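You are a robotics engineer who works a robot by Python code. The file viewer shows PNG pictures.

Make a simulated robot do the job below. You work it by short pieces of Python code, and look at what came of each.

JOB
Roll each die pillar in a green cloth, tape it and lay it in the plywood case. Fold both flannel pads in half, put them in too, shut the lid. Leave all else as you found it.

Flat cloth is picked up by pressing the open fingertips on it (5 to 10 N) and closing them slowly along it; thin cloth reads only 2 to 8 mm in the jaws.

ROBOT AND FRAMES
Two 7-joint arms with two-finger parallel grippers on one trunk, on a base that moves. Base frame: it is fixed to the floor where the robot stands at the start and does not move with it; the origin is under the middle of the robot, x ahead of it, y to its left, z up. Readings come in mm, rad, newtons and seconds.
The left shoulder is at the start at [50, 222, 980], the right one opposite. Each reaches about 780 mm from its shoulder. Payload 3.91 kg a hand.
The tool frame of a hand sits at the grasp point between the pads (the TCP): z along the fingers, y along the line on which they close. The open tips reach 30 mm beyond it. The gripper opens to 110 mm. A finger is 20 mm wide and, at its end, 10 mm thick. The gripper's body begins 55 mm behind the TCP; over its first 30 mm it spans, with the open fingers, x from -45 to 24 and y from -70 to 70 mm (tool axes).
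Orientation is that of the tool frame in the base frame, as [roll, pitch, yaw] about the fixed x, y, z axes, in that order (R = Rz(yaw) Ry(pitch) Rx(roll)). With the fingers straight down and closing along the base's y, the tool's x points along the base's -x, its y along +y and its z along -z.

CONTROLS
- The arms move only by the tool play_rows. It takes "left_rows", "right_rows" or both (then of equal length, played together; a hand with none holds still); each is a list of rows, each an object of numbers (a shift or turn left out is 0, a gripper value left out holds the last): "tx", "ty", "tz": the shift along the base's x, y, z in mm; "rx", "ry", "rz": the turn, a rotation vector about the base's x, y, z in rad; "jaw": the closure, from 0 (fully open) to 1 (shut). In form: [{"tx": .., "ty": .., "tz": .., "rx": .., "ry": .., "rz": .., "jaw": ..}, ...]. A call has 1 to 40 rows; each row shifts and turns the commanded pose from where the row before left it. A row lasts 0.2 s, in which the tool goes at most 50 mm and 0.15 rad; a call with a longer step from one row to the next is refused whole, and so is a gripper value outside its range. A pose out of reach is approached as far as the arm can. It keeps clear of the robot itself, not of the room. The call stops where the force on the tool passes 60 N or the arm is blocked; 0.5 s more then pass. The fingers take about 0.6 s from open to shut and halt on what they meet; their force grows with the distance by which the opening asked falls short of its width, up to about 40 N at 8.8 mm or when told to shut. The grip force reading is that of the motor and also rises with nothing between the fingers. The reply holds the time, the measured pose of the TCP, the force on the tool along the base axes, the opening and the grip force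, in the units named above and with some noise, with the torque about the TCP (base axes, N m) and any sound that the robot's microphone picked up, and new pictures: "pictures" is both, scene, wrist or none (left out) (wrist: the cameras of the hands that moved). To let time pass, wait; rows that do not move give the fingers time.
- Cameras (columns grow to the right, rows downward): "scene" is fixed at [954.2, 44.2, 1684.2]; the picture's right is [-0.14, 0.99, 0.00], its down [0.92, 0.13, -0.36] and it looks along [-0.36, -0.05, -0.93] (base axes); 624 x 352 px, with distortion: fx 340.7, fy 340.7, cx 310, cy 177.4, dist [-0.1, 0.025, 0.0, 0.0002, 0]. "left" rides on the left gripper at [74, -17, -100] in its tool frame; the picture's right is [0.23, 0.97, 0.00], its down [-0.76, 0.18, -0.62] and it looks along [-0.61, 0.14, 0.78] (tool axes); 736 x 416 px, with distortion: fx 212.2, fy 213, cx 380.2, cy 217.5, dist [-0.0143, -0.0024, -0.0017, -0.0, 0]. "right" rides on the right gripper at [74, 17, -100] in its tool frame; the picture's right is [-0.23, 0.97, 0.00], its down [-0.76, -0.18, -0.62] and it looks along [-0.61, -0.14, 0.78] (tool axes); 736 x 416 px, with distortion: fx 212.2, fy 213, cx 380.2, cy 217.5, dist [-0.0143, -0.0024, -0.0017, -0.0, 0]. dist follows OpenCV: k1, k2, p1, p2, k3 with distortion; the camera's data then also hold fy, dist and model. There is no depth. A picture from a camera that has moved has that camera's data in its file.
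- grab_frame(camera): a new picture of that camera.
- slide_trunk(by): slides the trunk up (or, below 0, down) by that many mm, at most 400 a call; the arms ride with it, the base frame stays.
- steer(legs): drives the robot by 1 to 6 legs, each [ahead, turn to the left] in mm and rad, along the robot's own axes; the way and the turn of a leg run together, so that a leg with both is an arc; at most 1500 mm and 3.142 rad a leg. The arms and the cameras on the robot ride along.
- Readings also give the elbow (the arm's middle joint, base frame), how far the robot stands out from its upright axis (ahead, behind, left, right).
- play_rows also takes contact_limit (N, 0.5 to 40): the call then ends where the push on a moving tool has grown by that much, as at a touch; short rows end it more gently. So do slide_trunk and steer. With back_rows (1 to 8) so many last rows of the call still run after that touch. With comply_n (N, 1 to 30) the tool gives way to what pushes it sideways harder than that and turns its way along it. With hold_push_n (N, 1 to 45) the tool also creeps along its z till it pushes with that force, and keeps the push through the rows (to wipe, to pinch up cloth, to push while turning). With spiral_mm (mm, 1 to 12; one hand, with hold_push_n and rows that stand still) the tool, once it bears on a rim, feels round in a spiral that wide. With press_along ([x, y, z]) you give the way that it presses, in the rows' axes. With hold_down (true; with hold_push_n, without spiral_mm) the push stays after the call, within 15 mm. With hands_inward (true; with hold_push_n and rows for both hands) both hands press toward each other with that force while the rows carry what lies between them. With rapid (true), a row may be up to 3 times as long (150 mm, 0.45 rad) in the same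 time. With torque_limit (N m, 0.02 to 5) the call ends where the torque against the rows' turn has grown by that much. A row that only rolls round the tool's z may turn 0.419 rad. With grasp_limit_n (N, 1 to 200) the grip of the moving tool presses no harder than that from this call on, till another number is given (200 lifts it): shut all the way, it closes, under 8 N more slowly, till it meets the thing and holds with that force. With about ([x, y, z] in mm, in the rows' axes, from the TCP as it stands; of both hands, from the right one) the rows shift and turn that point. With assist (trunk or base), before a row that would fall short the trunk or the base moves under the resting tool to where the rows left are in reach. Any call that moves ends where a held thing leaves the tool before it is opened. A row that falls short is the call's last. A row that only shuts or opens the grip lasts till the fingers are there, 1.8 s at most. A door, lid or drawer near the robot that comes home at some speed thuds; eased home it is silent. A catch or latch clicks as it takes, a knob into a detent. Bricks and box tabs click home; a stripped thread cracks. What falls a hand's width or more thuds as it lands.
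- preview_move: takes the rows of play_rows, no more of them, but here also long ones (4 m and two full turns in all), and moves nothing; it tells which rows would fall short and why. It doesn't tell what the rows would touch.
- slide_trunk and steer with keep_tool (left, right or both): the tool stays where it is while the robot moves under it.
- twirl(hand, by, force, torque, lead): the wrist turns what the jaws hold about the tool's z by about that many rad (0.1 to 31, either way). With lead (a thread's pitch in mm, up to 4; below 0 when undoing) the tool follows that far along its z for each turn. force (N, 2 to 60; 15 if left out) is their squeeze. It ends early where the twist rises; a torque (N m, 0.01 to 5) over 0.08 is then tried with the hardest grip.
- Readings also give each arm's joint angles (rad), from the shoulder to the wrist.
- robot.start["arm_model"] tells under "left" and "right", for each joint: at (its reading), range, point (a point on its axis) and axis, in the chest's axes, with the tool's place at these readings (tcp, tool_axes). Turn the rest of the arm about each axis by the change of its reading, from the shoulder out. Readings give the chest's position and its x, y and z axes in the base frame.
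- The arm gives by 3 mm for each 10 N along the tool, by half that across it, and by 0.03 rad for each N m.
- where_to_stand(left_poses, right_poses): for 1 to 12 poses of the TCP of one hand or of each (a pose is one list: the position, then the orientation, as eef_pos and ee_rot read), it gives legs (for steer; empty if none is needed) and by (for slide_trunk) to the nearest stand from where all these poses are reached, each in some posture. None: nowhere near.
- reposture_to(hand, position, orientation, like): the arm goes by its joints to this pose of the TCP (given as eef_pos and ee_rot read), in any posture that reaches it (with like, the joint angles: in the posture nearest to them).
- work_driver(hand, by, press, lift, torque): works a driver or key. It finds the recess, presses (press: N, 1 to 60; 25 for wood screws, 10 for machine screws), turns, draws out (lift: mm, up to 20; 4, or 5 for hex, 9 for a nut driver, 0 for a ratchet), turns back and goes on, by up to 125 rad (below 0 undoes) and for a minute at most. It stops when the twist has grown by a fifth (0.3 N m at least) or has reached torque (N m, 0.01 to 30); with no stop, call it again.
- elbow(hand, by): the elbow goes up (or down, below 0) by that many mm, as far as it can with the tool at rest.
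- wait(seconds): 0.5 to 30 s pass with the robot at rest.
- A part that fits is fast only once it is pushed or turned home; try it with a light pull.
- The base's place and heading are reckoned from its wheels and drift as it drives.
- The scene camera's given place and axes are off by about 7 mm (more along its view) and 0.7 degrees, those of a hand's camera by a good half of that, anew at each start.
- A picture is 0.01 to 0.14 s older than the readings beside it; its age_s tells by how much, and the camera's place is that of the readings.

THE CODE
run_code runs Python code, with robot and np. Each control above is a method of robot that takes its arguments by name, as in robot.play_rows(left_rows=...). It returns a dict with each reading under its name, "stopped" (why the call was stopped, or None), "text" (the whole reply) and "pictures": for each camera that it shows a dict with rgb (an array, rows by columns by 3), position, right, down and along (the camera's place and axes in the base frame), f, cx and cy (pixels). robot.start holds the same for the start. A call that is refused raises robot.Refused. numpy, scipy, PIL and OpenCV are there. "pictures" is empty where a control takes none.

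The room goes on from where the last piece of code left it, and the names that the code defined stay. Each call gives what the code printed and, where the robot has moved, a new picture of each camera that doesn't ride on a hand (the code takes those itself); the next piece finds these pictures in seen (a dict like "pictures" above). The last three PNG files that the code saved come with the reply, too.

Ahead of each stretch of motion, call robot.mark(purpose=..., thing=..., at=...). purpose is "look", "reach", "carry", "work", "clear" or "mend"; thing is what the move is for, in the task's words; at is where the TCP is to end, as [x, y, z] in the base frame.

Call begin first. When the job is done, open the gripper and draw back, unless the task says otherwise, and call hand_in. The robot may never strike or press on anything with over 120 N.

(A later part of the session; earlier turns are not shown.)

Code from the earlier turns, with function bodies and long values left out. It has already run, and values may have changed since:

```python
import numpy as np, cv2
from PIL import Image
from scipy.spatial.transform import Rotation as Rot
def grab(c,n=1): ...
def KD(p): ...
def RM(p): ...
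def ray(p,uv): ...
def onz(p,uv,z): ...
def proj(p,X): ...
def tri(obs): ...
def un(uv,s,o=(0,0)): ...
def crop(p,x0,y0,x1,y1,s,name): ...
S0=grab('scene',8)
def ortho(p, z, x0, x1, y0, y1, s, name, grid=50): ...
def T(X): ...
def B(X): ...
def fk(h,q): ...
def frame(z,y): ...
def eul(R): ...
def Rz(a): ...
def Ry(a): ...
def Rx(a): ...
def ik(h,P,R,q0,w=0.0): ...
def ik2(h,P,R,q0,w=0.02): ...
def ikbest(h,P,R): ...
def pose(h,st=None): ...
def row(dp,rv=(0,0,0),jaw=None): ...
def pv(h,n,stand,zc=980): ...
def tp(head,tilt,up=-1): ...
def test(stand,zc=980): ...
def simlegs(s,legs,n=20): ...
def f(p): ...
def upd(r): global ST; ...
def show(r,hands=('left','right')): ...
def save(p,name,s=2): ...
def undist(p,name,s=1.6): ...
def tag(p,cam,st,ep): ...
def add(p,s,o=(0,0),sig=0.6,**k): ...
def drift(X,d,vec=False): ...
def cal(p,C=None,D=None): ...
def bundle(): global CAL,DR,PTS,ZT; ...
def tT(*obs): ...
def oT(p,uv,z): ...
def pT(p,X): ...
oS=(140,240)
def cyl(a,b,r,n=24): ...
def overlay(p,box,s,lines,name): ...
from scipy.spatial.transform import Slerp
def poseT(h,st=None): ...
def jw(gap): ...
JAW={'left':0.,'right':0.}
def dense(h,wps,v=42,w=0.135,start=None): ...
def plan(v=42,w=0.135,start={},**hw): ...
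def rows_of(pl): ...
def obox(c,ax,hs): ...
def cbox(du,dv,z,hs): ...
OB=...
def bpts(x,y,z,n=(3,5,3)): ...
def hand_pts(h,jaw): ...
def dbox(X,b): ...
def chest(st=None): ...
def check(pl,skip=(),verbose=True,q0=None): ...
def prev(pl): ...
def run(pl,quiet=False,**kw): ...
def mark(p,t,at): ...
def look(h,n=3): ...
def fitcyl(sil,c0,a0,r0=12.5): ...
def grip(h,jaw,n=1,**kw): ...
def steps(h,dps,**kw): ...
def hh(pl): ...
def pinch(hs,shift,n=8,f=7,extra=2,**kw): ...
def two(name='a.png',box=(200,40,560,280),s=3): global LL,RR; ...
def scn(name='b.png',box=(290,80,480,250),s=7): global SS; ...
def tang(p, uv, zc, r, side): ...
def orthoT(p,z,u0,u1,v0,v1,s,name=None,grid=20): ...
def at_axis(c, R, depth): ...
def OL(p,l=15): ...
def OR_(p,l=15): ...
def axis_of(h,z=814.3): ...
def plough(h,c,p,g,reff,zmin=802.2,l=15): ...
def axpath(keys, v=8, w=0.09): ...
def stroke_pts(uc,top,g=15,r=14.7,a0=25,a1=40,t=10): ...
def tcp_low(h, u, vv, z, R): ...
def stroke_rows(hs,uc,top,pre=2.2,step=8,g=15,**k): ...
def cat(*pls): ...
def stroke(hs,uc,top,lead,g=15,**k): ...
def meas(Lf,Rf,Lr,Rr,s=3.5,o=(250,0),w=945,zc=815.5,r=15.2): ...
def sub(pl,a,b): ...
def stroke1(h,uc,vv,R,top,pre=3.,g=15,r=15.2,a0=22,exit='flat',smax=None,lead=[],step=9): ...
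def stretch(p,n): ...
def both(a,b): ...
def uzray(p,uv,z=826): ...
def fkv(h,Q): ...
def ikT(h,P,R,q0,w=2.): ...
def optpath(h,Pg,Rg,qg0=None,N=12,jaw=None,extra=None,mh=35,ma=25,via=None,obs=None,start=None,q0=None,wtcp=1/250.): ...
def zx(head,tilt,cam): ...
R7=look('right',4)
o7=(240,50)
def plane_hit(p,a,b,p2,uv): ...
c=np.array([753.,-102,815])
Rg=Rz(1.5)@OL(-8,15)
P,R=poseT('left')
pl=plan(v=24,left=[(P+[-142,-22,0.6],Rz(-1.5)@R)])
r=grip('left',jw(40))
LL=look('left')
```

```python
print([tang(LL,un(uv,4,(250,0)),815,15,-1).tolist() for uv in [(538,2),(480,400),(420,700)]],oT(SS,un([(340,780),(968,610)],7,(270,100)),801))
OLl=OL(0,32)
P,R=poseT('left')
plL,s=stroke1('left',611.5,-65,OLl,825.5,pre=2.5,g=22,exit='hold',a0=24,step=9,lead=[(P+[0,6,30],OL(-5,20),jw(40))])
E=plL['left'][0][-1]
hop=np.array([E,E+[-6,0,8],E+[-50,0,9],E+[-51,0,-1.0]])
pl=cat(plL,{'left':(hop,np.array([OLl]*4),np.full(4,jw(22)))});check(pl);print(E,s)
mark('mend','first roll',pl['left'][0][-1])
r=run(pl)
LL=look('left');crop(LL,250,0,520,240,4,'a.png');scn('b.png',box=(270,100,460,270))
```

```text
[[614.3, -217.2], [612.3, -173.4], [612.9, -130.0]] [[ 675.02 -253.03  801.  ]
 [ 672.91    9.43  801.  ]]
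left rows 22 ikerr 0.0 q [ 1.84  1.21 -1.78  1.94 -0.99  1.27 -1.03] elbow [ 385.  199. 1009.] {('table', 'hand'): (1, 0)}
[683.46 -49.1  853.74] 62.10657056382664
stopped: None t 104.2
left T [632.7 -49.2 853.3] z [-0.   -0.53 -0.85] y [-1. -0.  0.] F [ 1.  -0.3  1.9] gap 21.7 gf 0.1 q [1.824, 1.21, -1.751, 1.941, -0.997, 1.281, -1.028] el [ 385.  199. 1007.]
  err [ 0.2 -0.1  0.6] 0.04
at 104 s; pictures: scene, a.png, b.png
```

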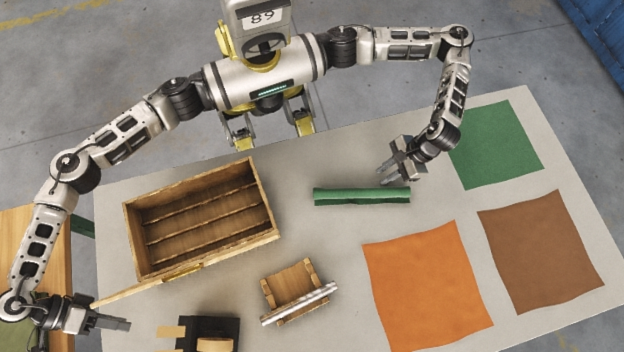

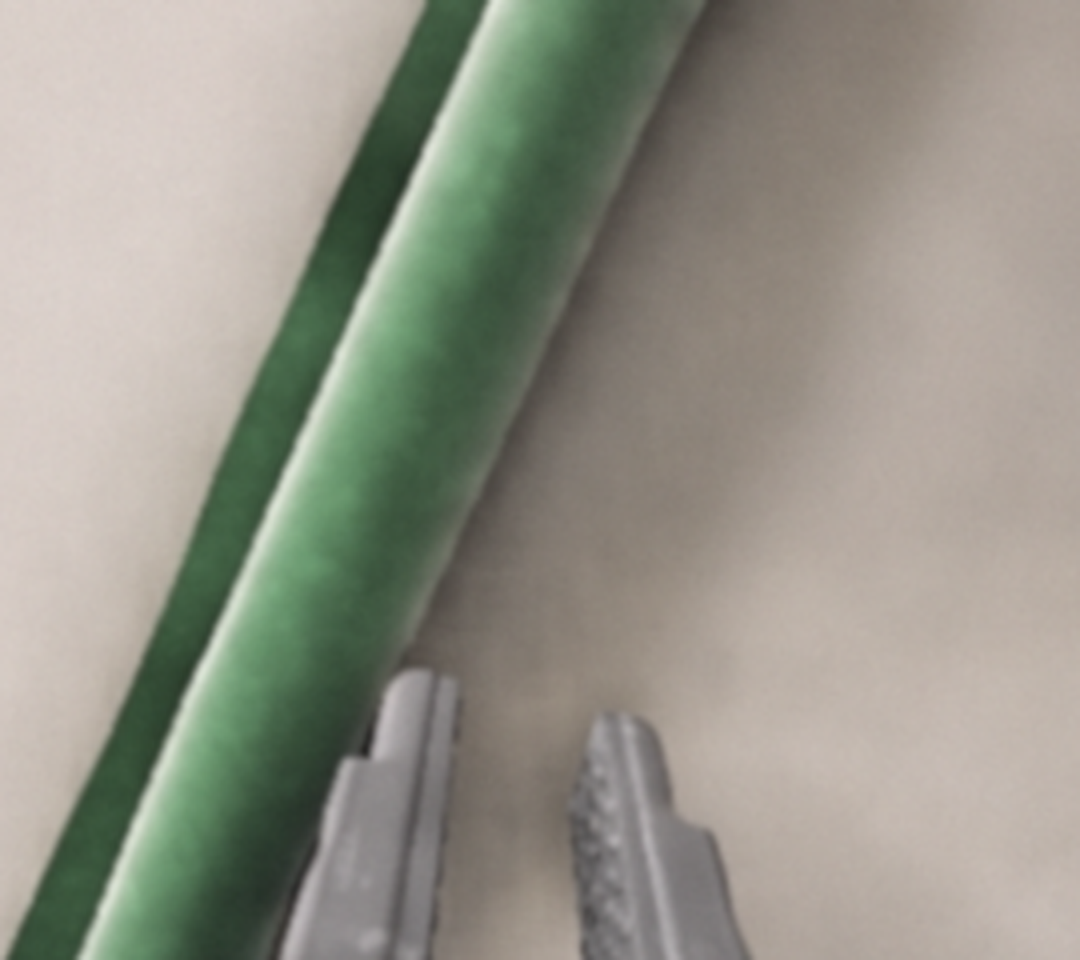

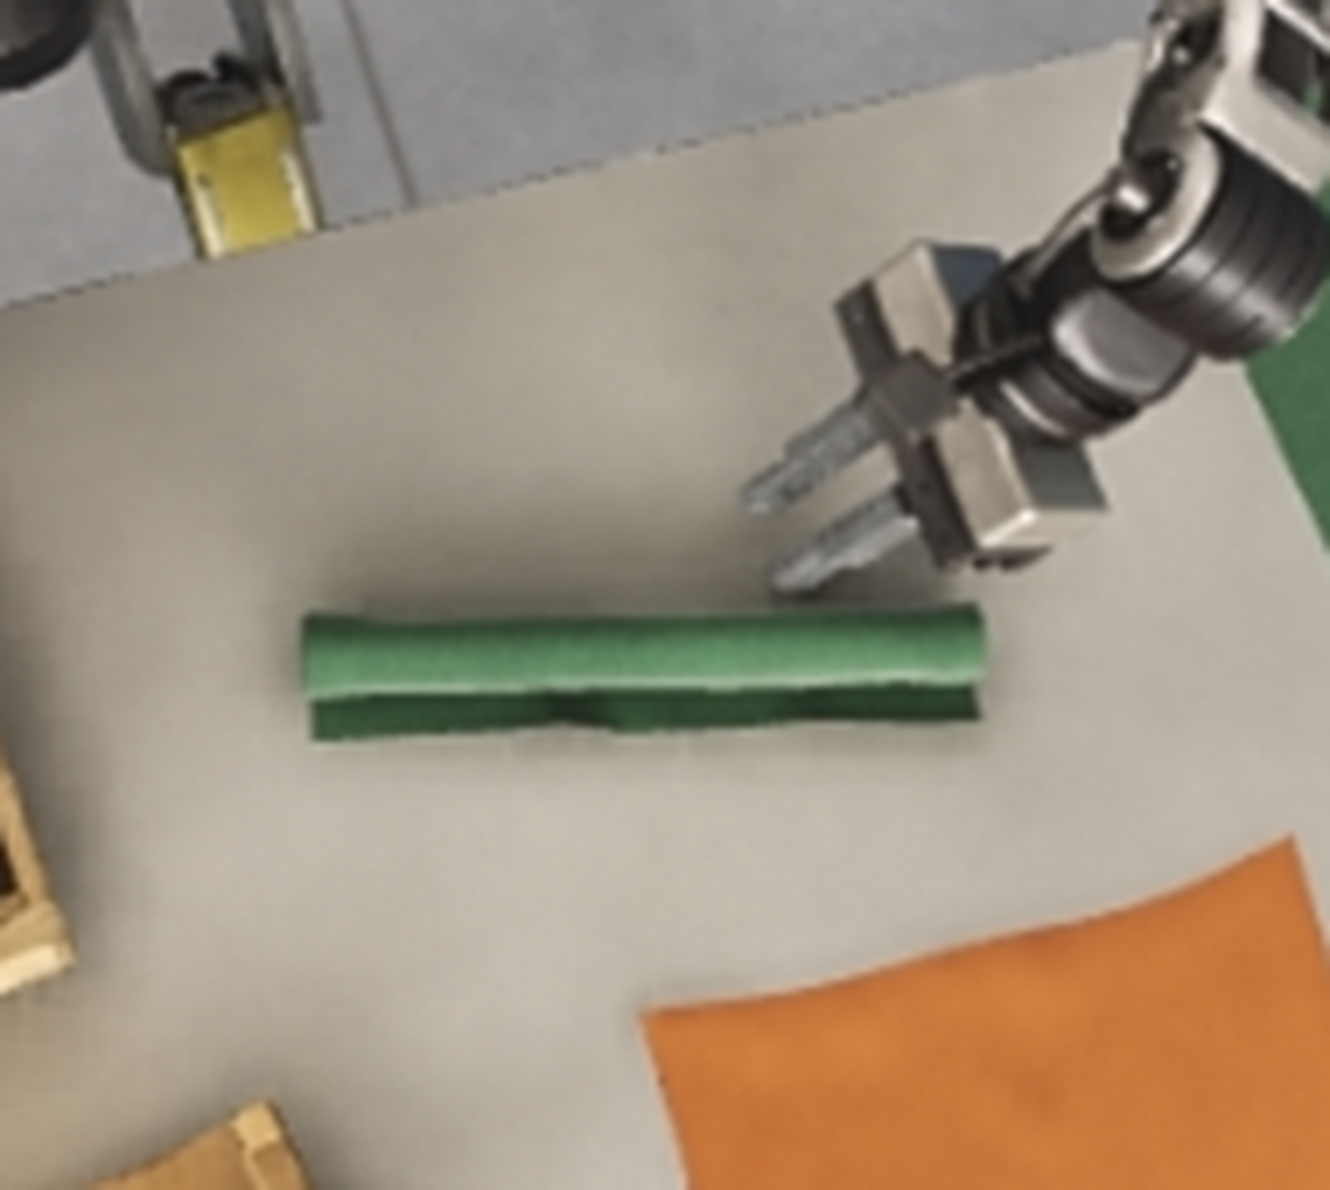

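```python
A=oT(SS,un([(305,655),(985,642)],7,(270,100)),816);Eg=oT(SS,un([(312,742),(982,719)],7,(270,100)),802)
print(A,Eg,np.degrees(np.arctan2(A[0,0]-A[1,0],A[1,1]-A[0,1])))
print([tang(LL,un(uv,4,(250,0)),815,15.3,-1).tolist() for uv in [(488,2),(315,400),(80,955)]],[tang(LL,un(uv,4,(250,0)),815,15.3,1).tolist() for uv in [(708,2),(520,400),(410,645)]])
print(oT(LL,un([(428,2),(245,400),(8,955)],4,(250,0)),802))
```

```text
[[ 626.86 -254.22  816.  ]
 [ 691.15    5.49  816.  ]] [[ 657.66 -259.62  802.  ]
 [ 717.53   -1.71  802.  ]] -13.903279045019636
[[644.7, -184.6], [661.3, -115.5], [685.6, -13.3]] [[639.0, -195.8], [657.9, -124.0], [669.1, -78.8]]
[[ 671.38 -191.88  802.  ]
 [ 691.44 -117.15  802.  ]
 [ 719.09   -7.3   802.  ]]
at 104 s; pictures: none, as the robot has not moved
```

```python
def lstroke(h,c,yaw,vv,R,top,pre=2.5,g=16,r=15.2,a0=20,U1=None,step=8,lead=[],clear=9):
    pts,s=stroke_pts(0,top-pre,g=g,r=r,a0=a0,a1=42);pts=pts[:-5]
    U1=pts[-1,0] if U1 is None else U1
    n=max(2,int(np.ceil((U1-pts[0,0])/step)));U=np.linspace(pts[0,0],U1,n+1);Z=np.interp(U,pts[:,0],pts[:,1])
    Q=Rz(yaw);c=np.array([c[0],c[1],0.]);f=lambda u,z:c+Q@tcp_low(h,u,vv,z,R);Rw=Q@R
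    p0=plan(v=26,w=.12,**{h:lead+[(f(U[0]+1,top+clear),Rw,jw(g)),(f(U[0],Z[0]),Rw,None,7)]})
    P=np.array([f(u,z) for u,z in zip(U,Z)])
    return cat(p0,{h:(P,np.array([Rw]*len(P)),np.full(len(P),jw(g)))})
P,R=poseT('left')
pl=lstroke('left',[659,-124],-13.9,-12,OL(0,25),825.7,lead=[(P+[-3,-8,13],R,jw(20))])
check(pl);print(pl['left'][0][[0,4,6,-1]])
mark('mend','first roll',pl['left'][0][-1])
r=run(pl)
LL=look('left');crop(LL,250,0,520,240,4,'a.png');scn('b.png',box=(270,100,460,270))
```

```text
left rows 17 ikerr 0.0 q [ 1.79  0.7  -1.73  1.57 -1.01  1.35 -1.13] elbow [ 510.  119. 1029.] {('table', 'hand'): (21, 12)}
[[ 632.67  -49.21  853.3 ]
 [ 637.61 -118.01  865.34]
 [ 636.64 -117.77  853.7 ]
 [ 717.56 -137.79  854.62]]
stopped: None t 108.0
left T [ 717.4 -138.2  858.3] z [-0.1  -0.41 -0.91] y [-0.97  0.24  0.  ] F [0.8 1.3 8.3] gap 15.7 gf 0.0 q [1.803, 0.696, -1.745, 1.564, -1.0, 1.351, -1.131] el [ 510.  118. 1033.]
  err [-0.2 -0.4  3.7] 0.19
at 108 s; pictures: scene, a.png, b.png
```

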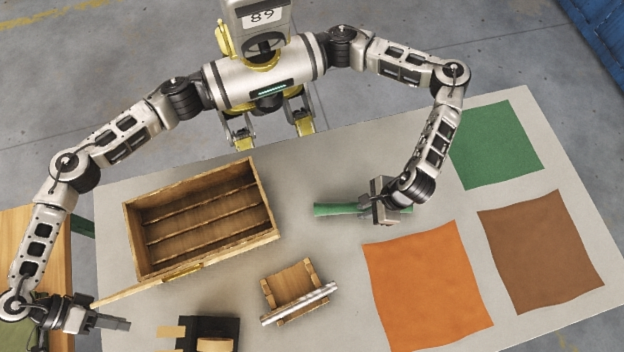

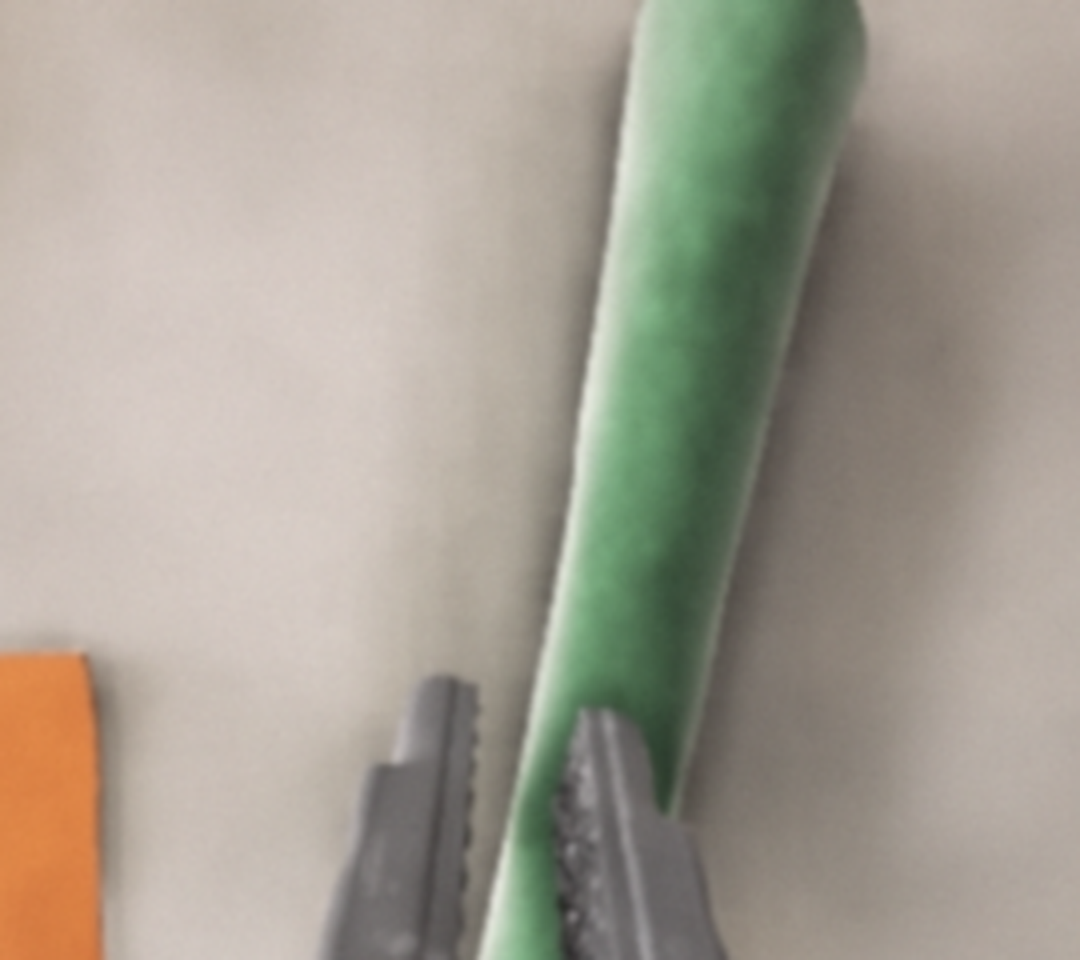

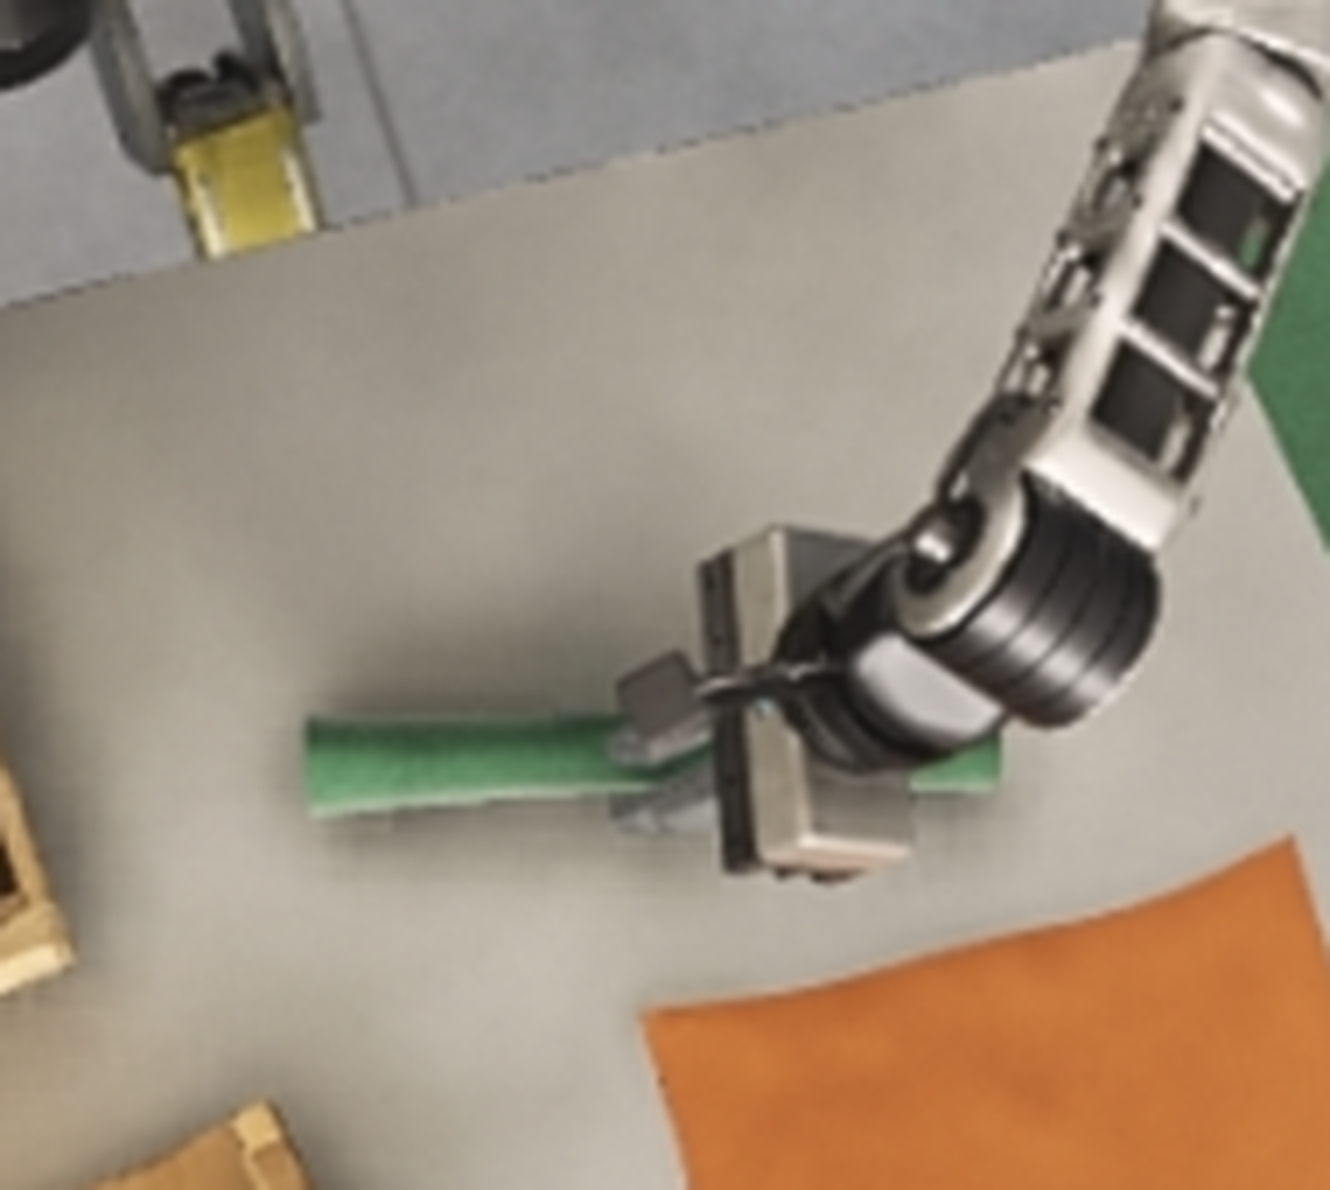

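```python
A=oT(SS,un([(305,765),(1000,752)],7,(270,100)),816);print(A,np.degrees(np.arctan2(A[0,0]-A[1,0],A[1,1]-A[0,1])))
print([tang(LL,un(uv,4,(250,0)),815,15.3,-1).tolist() for uv in [(610,220),(560,580),(485,940)]],[tang(LL,un(uv,4,(250,0)),815,15.3,1).tolist() for uv in [(815,220),(730,580),(685,780)]])
cR=np.array([697.,-134]);yawR=-13.9
P,R=poseT('left');Q=Rz(yawR);Rh=OL(0,30)
pts,s=stroke_pts(0,826-2.5,g=16,r=15.2,a0=24);pts=pts[:12]
U=np.linspace(pts[0,0],pts[-1,0],7);Z=np.interp(U,pts[:,0],pts[:,1])
f=lambda u,z,vv=48:np.r_[cR,0]+Q@tcp_low('left',u,vv,z,Rh)
PP=np.array([P,P+[-3,2,12],(P+[0,0,12]+f(U[0],836))/2,f(U[0],835)]+[f(u,z) for u,z in zip(U,Z)])
RRs=Slerp([0,3],Rot.from_matrix([R,Q@Rh]))(np.minimum(np.arange(len(PP)),3)).as_matrix()
PP[1:,2]+=2.9   # the commanded pose sits about 3 mm under the measured one
pl={'left':(PP,RRs,np.full(len(PP),JAW['left']))};print(PP.round(1));check(pl)
```

```text
[[ 669.72 -265.77  816.  ]
 [ 734.87   -4.81  816.  ]] -14.018827710428303
[[679.0, -234.2], [689.0, -177.8], [705.9, -110.6]] [[675.9, -234.6], [689.1, -176.9], [696.9, -140.4]]
[[ 717.4 -138.2  858.3]
 [ 714.4 -136.2  873.2]
 [ 703.  -102.6  871.5]
 [ 688.7  -67.   868.9]
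 [ 688.7  -67.   856.1]
 [ 696.6  -69.   857.2]
 [ 704.5  -71.   857.4]
 [ 712.4  -72.9  857.4]
 [ 720.4  -74.9  857.4]
 [ 728.3  -76.8  856.8]
 [ 736.2  -78.8  855.1]]
left rows 10 ikerr 0.0 q [ 1.75  0.77 -1.72  1.4  -0.93  1.44 -1.35] elbow [ 497.  134. 1018.] {('table', 'hand'): (24, 10)}
at 108 s; pictures: none, as the robot has not moved
```

```python
PP[1:,2]+=1.0;PP[2:,0]+=2.0
mark('mend','first roll',PP[-1])
r=run({'left':(PP,RRs,np.full(len(PP),JAW['left']))})
LL=look('left');crop(LL,250,0,520,240,4,'a.png');scn('b.png',box=(270,100,460,270))
```

```text
stopped: None t 110.7
left T [737.6 -78.5 856. ] z [-0.12 -0.49 -0.86] y [-0.97  0.24 -0.  ] F [-1.1 -1.2  7.1] gap 16.1 gf 1.0 q [1.749, 0.766, -1.719, 1.386, -0.929, 1.447, -1.353] el [ 497.  133. 1018.]
  err [-0.6  0.3 -0.1] 0.08
at 111 s; pictures: scene, a.png, b.png
```

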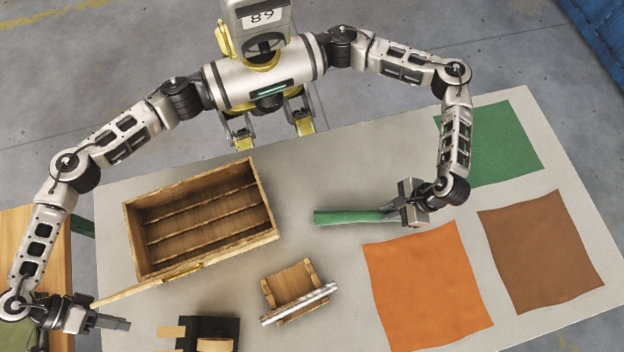

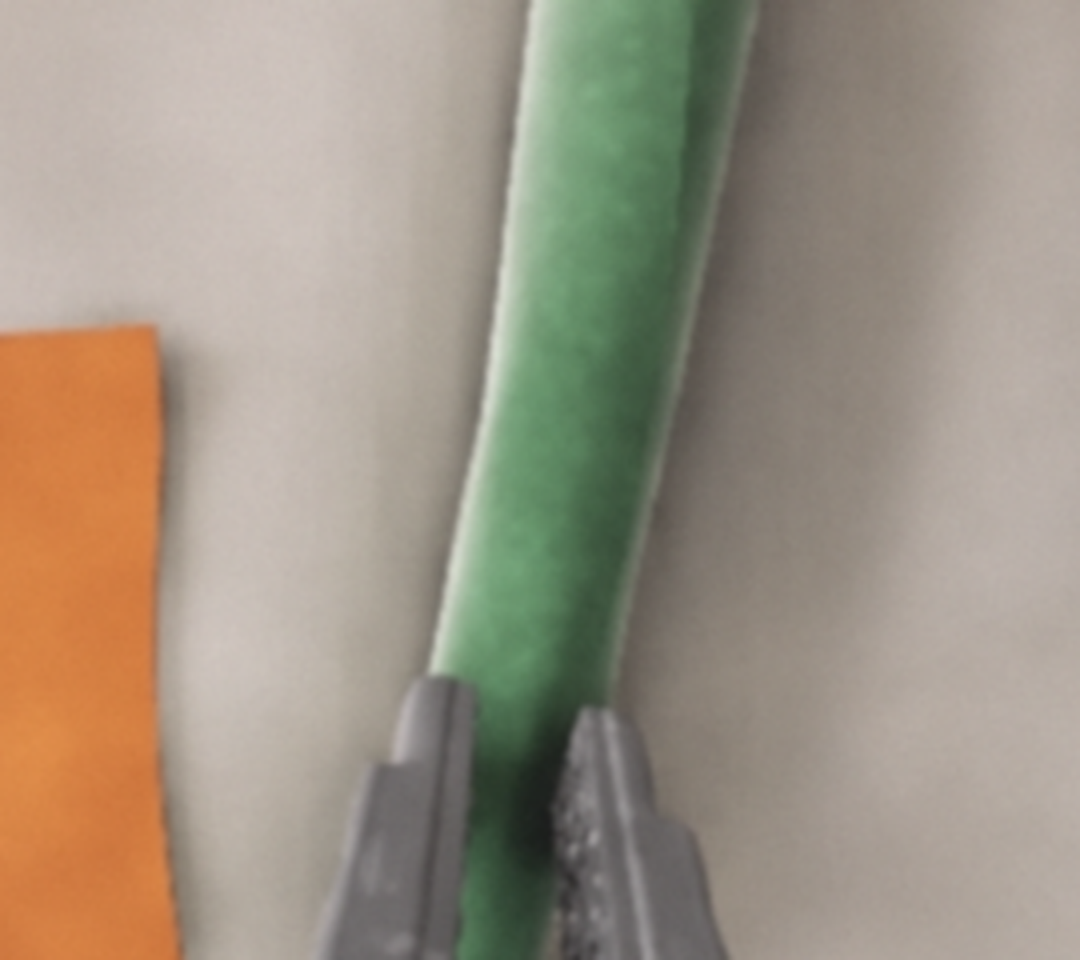

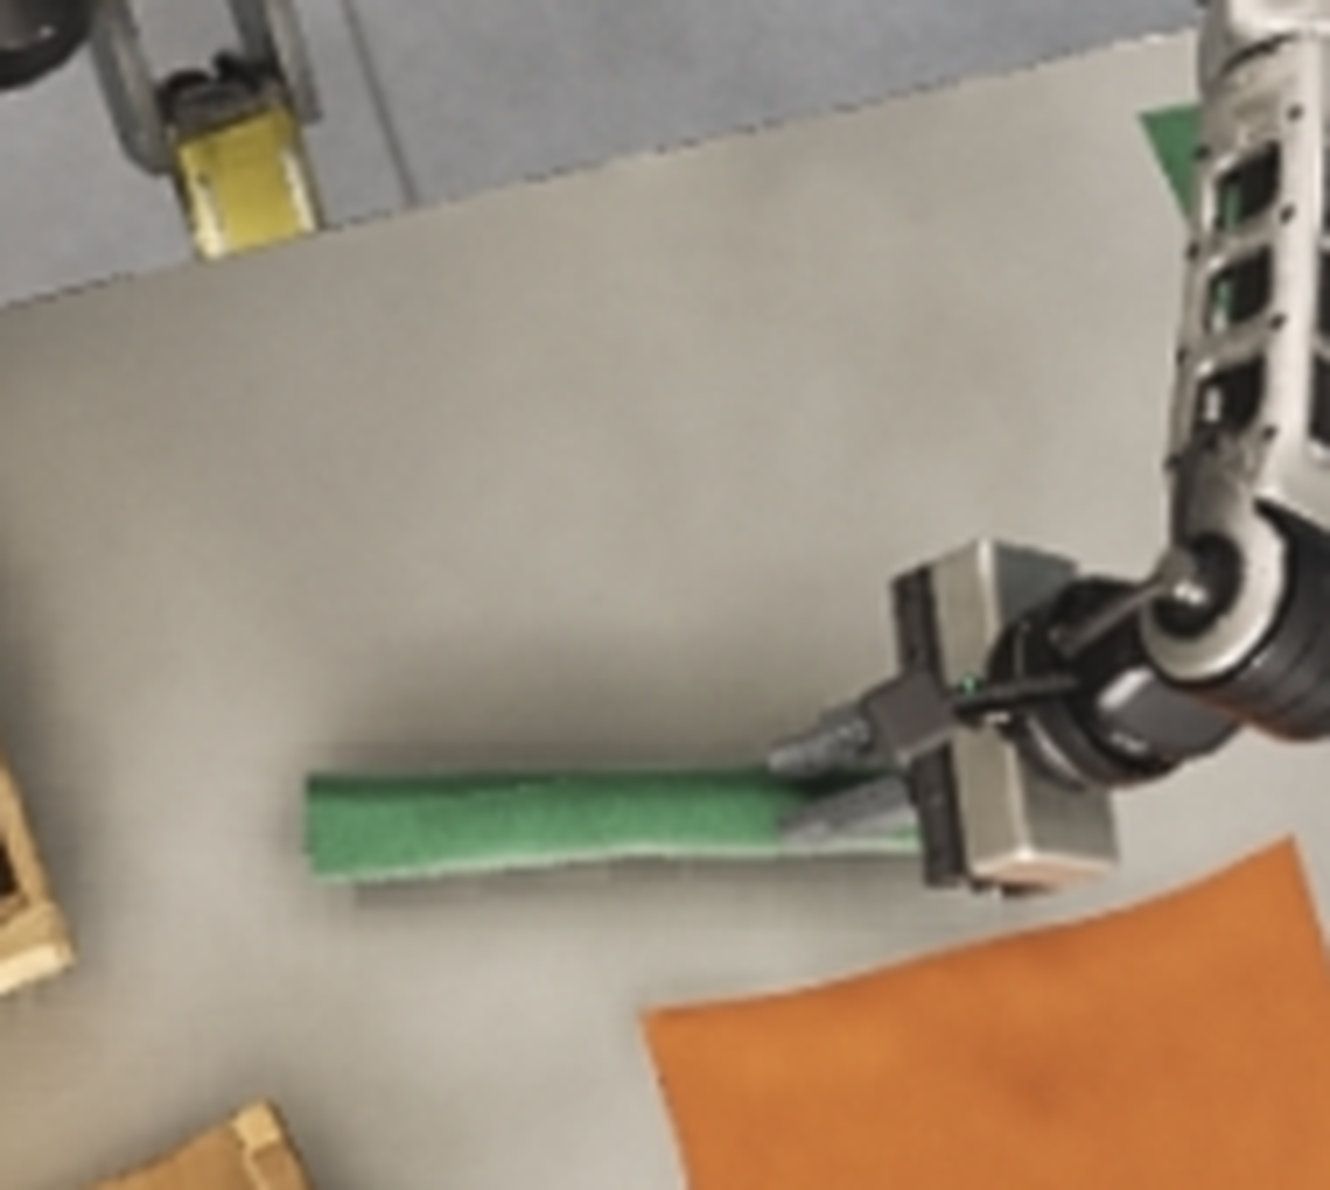

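```python
print(OB)
RR=look('right');LL=look('left');SS=look('scene',5)
Image.fromarray(RR['rgb']).resize((1472,832),Image.LANCZOS).save('a.png')
Image.fromarray(LL['rgb']).resize((1472,832),Image.LANCZOS).save('b.png')
Image.fromarray(SS['rgb']).resize((1872,1056),Image.LANCZOS).save('c.png')
print(poseT('right'),poseT('left'),JAW)
```

```text
{'lid': (array([ 773.77, -536.96,  996.42]), array([[ 0.96, -0.11,  0.27],
       [ 0.11,  0.99,  0.03],
       [-0.27,  0.  ,  0.96]]), array([  6., 176., 106.])), 'front': (array([ 533.64, -564.32,  848.  ]), array([[ 0.99, -0.11,  0.  ],
       [ 0.11,  0.99,  0.  ],
       [ 0.  ,  0.  ,  1.  ]]), array([  5., 175.,  48.])), 'back': (array([ 732.36, -541.68,  848.  ]), array([[ 0.99, -0.11,  0.  ],
       [ 0.11,  0.99,  0.  ],
       [ 0.  ,  0.  ,  1.  ]]), array([  5., 175.,  48.])), 'wl': (array([ 613.76, -384.09,  848.  ]), array([[ 0.99, -0.11,  0.  ],
       [ 0.11,  0.99,  0.  ],
       [ 0.  ,  0.  ,  1.  ]]), array([104.,   5.,  48.])), 'wr': (array([ 652.24, -721.91,  848.  ]), array([[ 0.99, -0.11,  0.  ],
       [ 0.11,  0.99,  0.  ],
       [ 0.  ,  0.  ,  1.  ]]), array([104.,   5.,  48.])), 'table': (array([ 785., -170.,  785.]), array([[1., 0., 0.],
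       [0., 1., 0.],
       [0., 0., 1.]]), array([342. , 690. ,  15.5])), 'disp': (array([ 935., -585.,  830.]), array([[ 0.97,  0.26,  0.  ],
       [-0.26,  0.97, -0.  ],
       [-0.  ,  0.  ,  1.  ]]), array([62., 66., 30.])), 'roll': (array([ 940., -565.,  875.]), array([[ 0.97,  0.26,  0.  ],
       [-0.26,  0.97, -0.  ],
       [-0.  ,  0.  ,  1.  ]]), array([15., 45., 48.]))}
(array([ 838.01, -764.88,  925.2 ]), array([[ 0.88, -0.33,  0.34],
       [-0.47, -0.63,  0.62],
       [ 0.01, -0.71, -0.71]])) (array([737.58, -78.48, 856.  ]), array([[-0.21, -0.97, -0.12],
       [-0.84,  0.24, -0.49],
       [ 0.5 , -0.  , -0.87]])) {'left': 0.8545454545454545, 'right': 0.7272727272727273}
at 111 s; pictures: a.png, b.png, c.png
```

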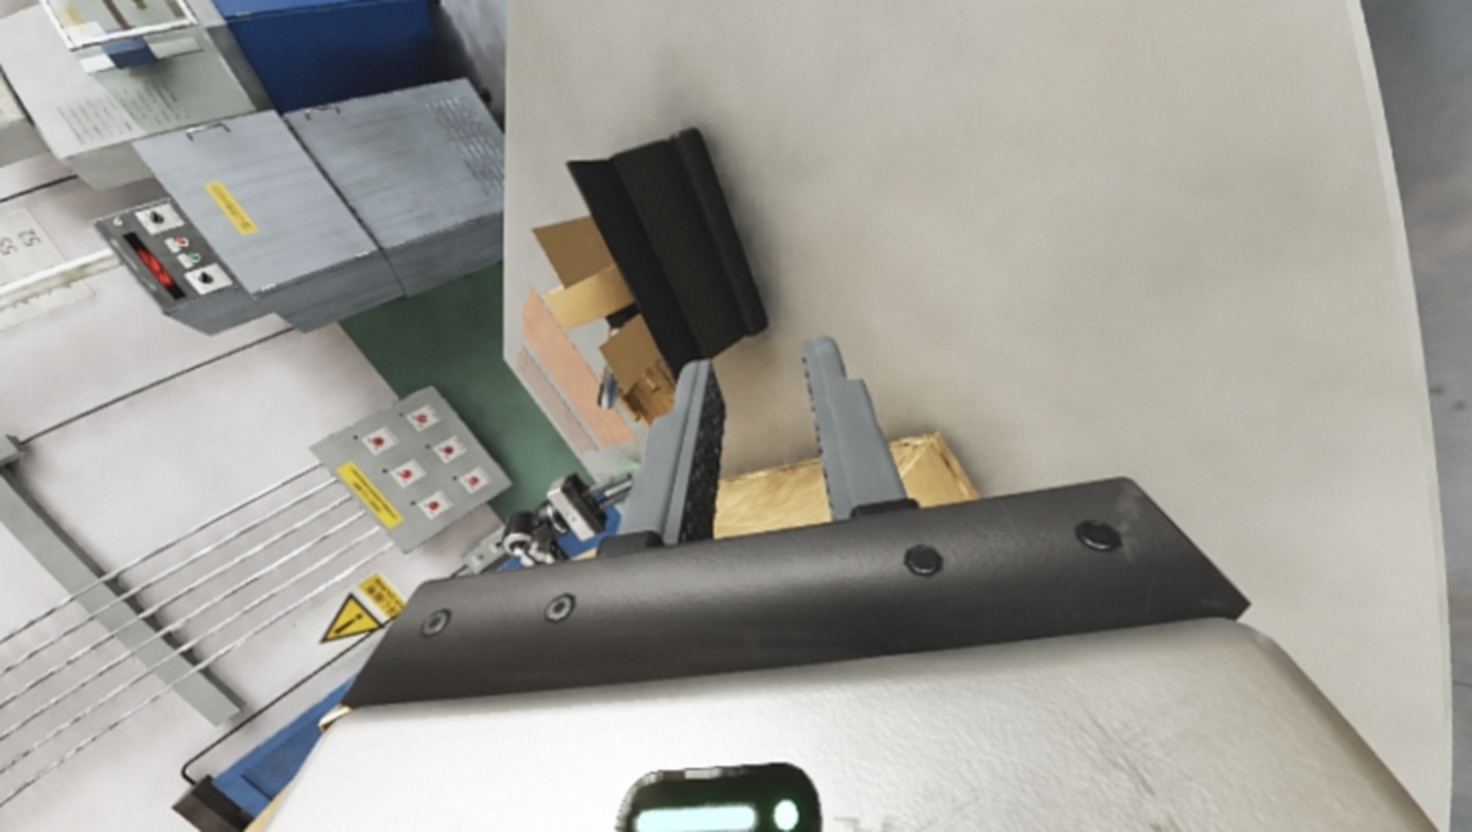

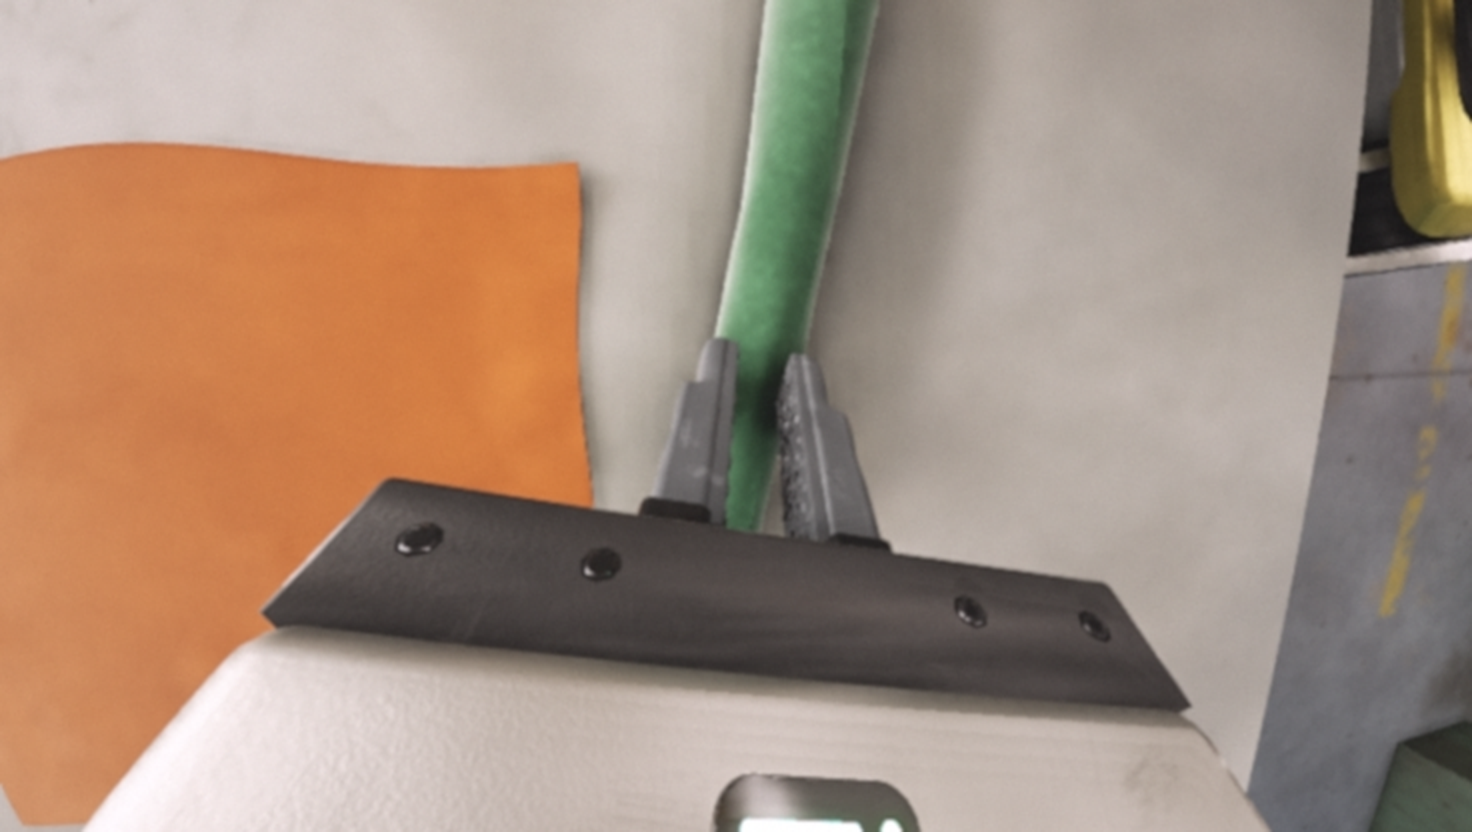

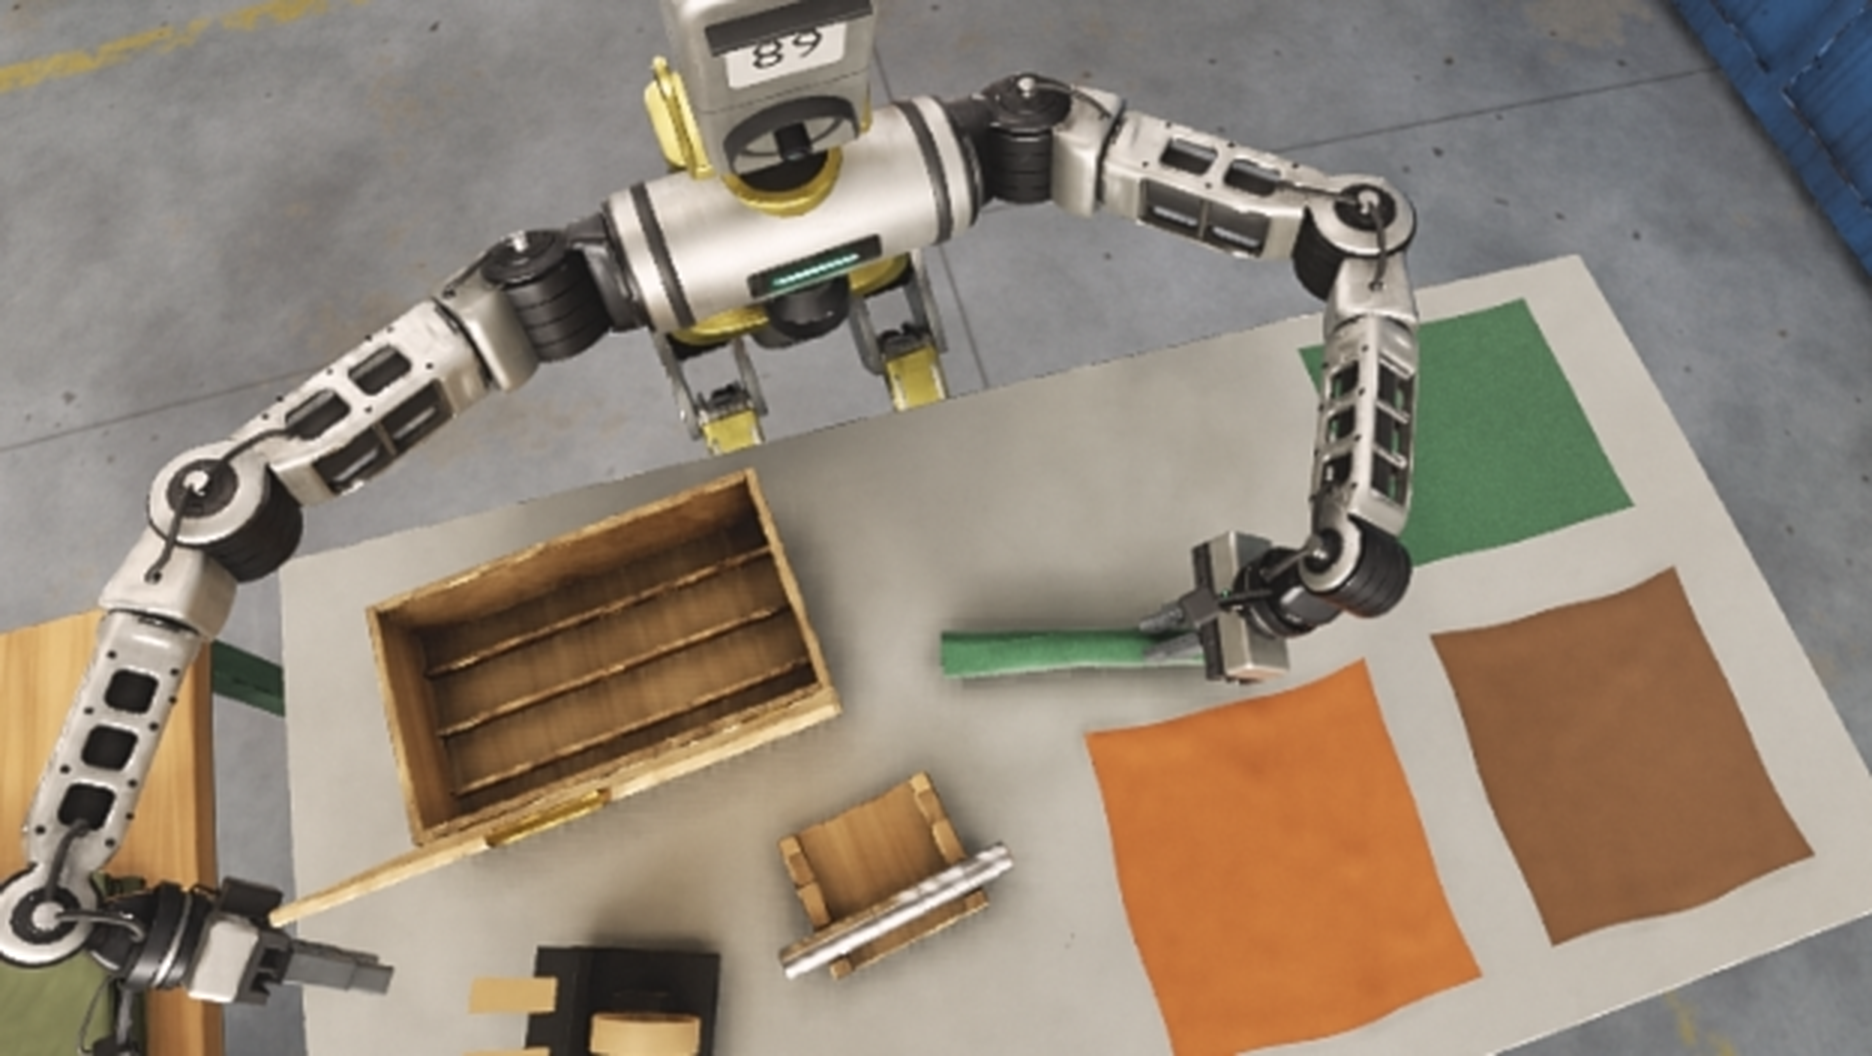

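```python
R=tp(74,52);print(R.round(3))
d=R[:,2];w_=R[:,0]
def strip(c,L=48,W=24):
    c=np.array(c,float);return [c+w_*W/2,c+w_*W/2+d*L,c-w_*W/2+d*L,c-w_*W/2,c+w_*W/2]
S1=np.array([878.4,-671,924.]);S2=np.array([927,-685.5,924.])
overlay(RR,(240,50,430,240),6,[strip(S1),strip(S2)],'a.png')
overlay(SS,(130,290,250,352),10,[strip(S1),strip(S2)],'b.png')
crop(RR,240,50,430,240,6,'c.png')
```

```text
[[ 0.96 -0.22  0.17]
 [-0.28 -0.76  0.59]
 [ 0.   -0.62 -0.79]]
at 111 s; pictures: a.png, b.png, c.png
```

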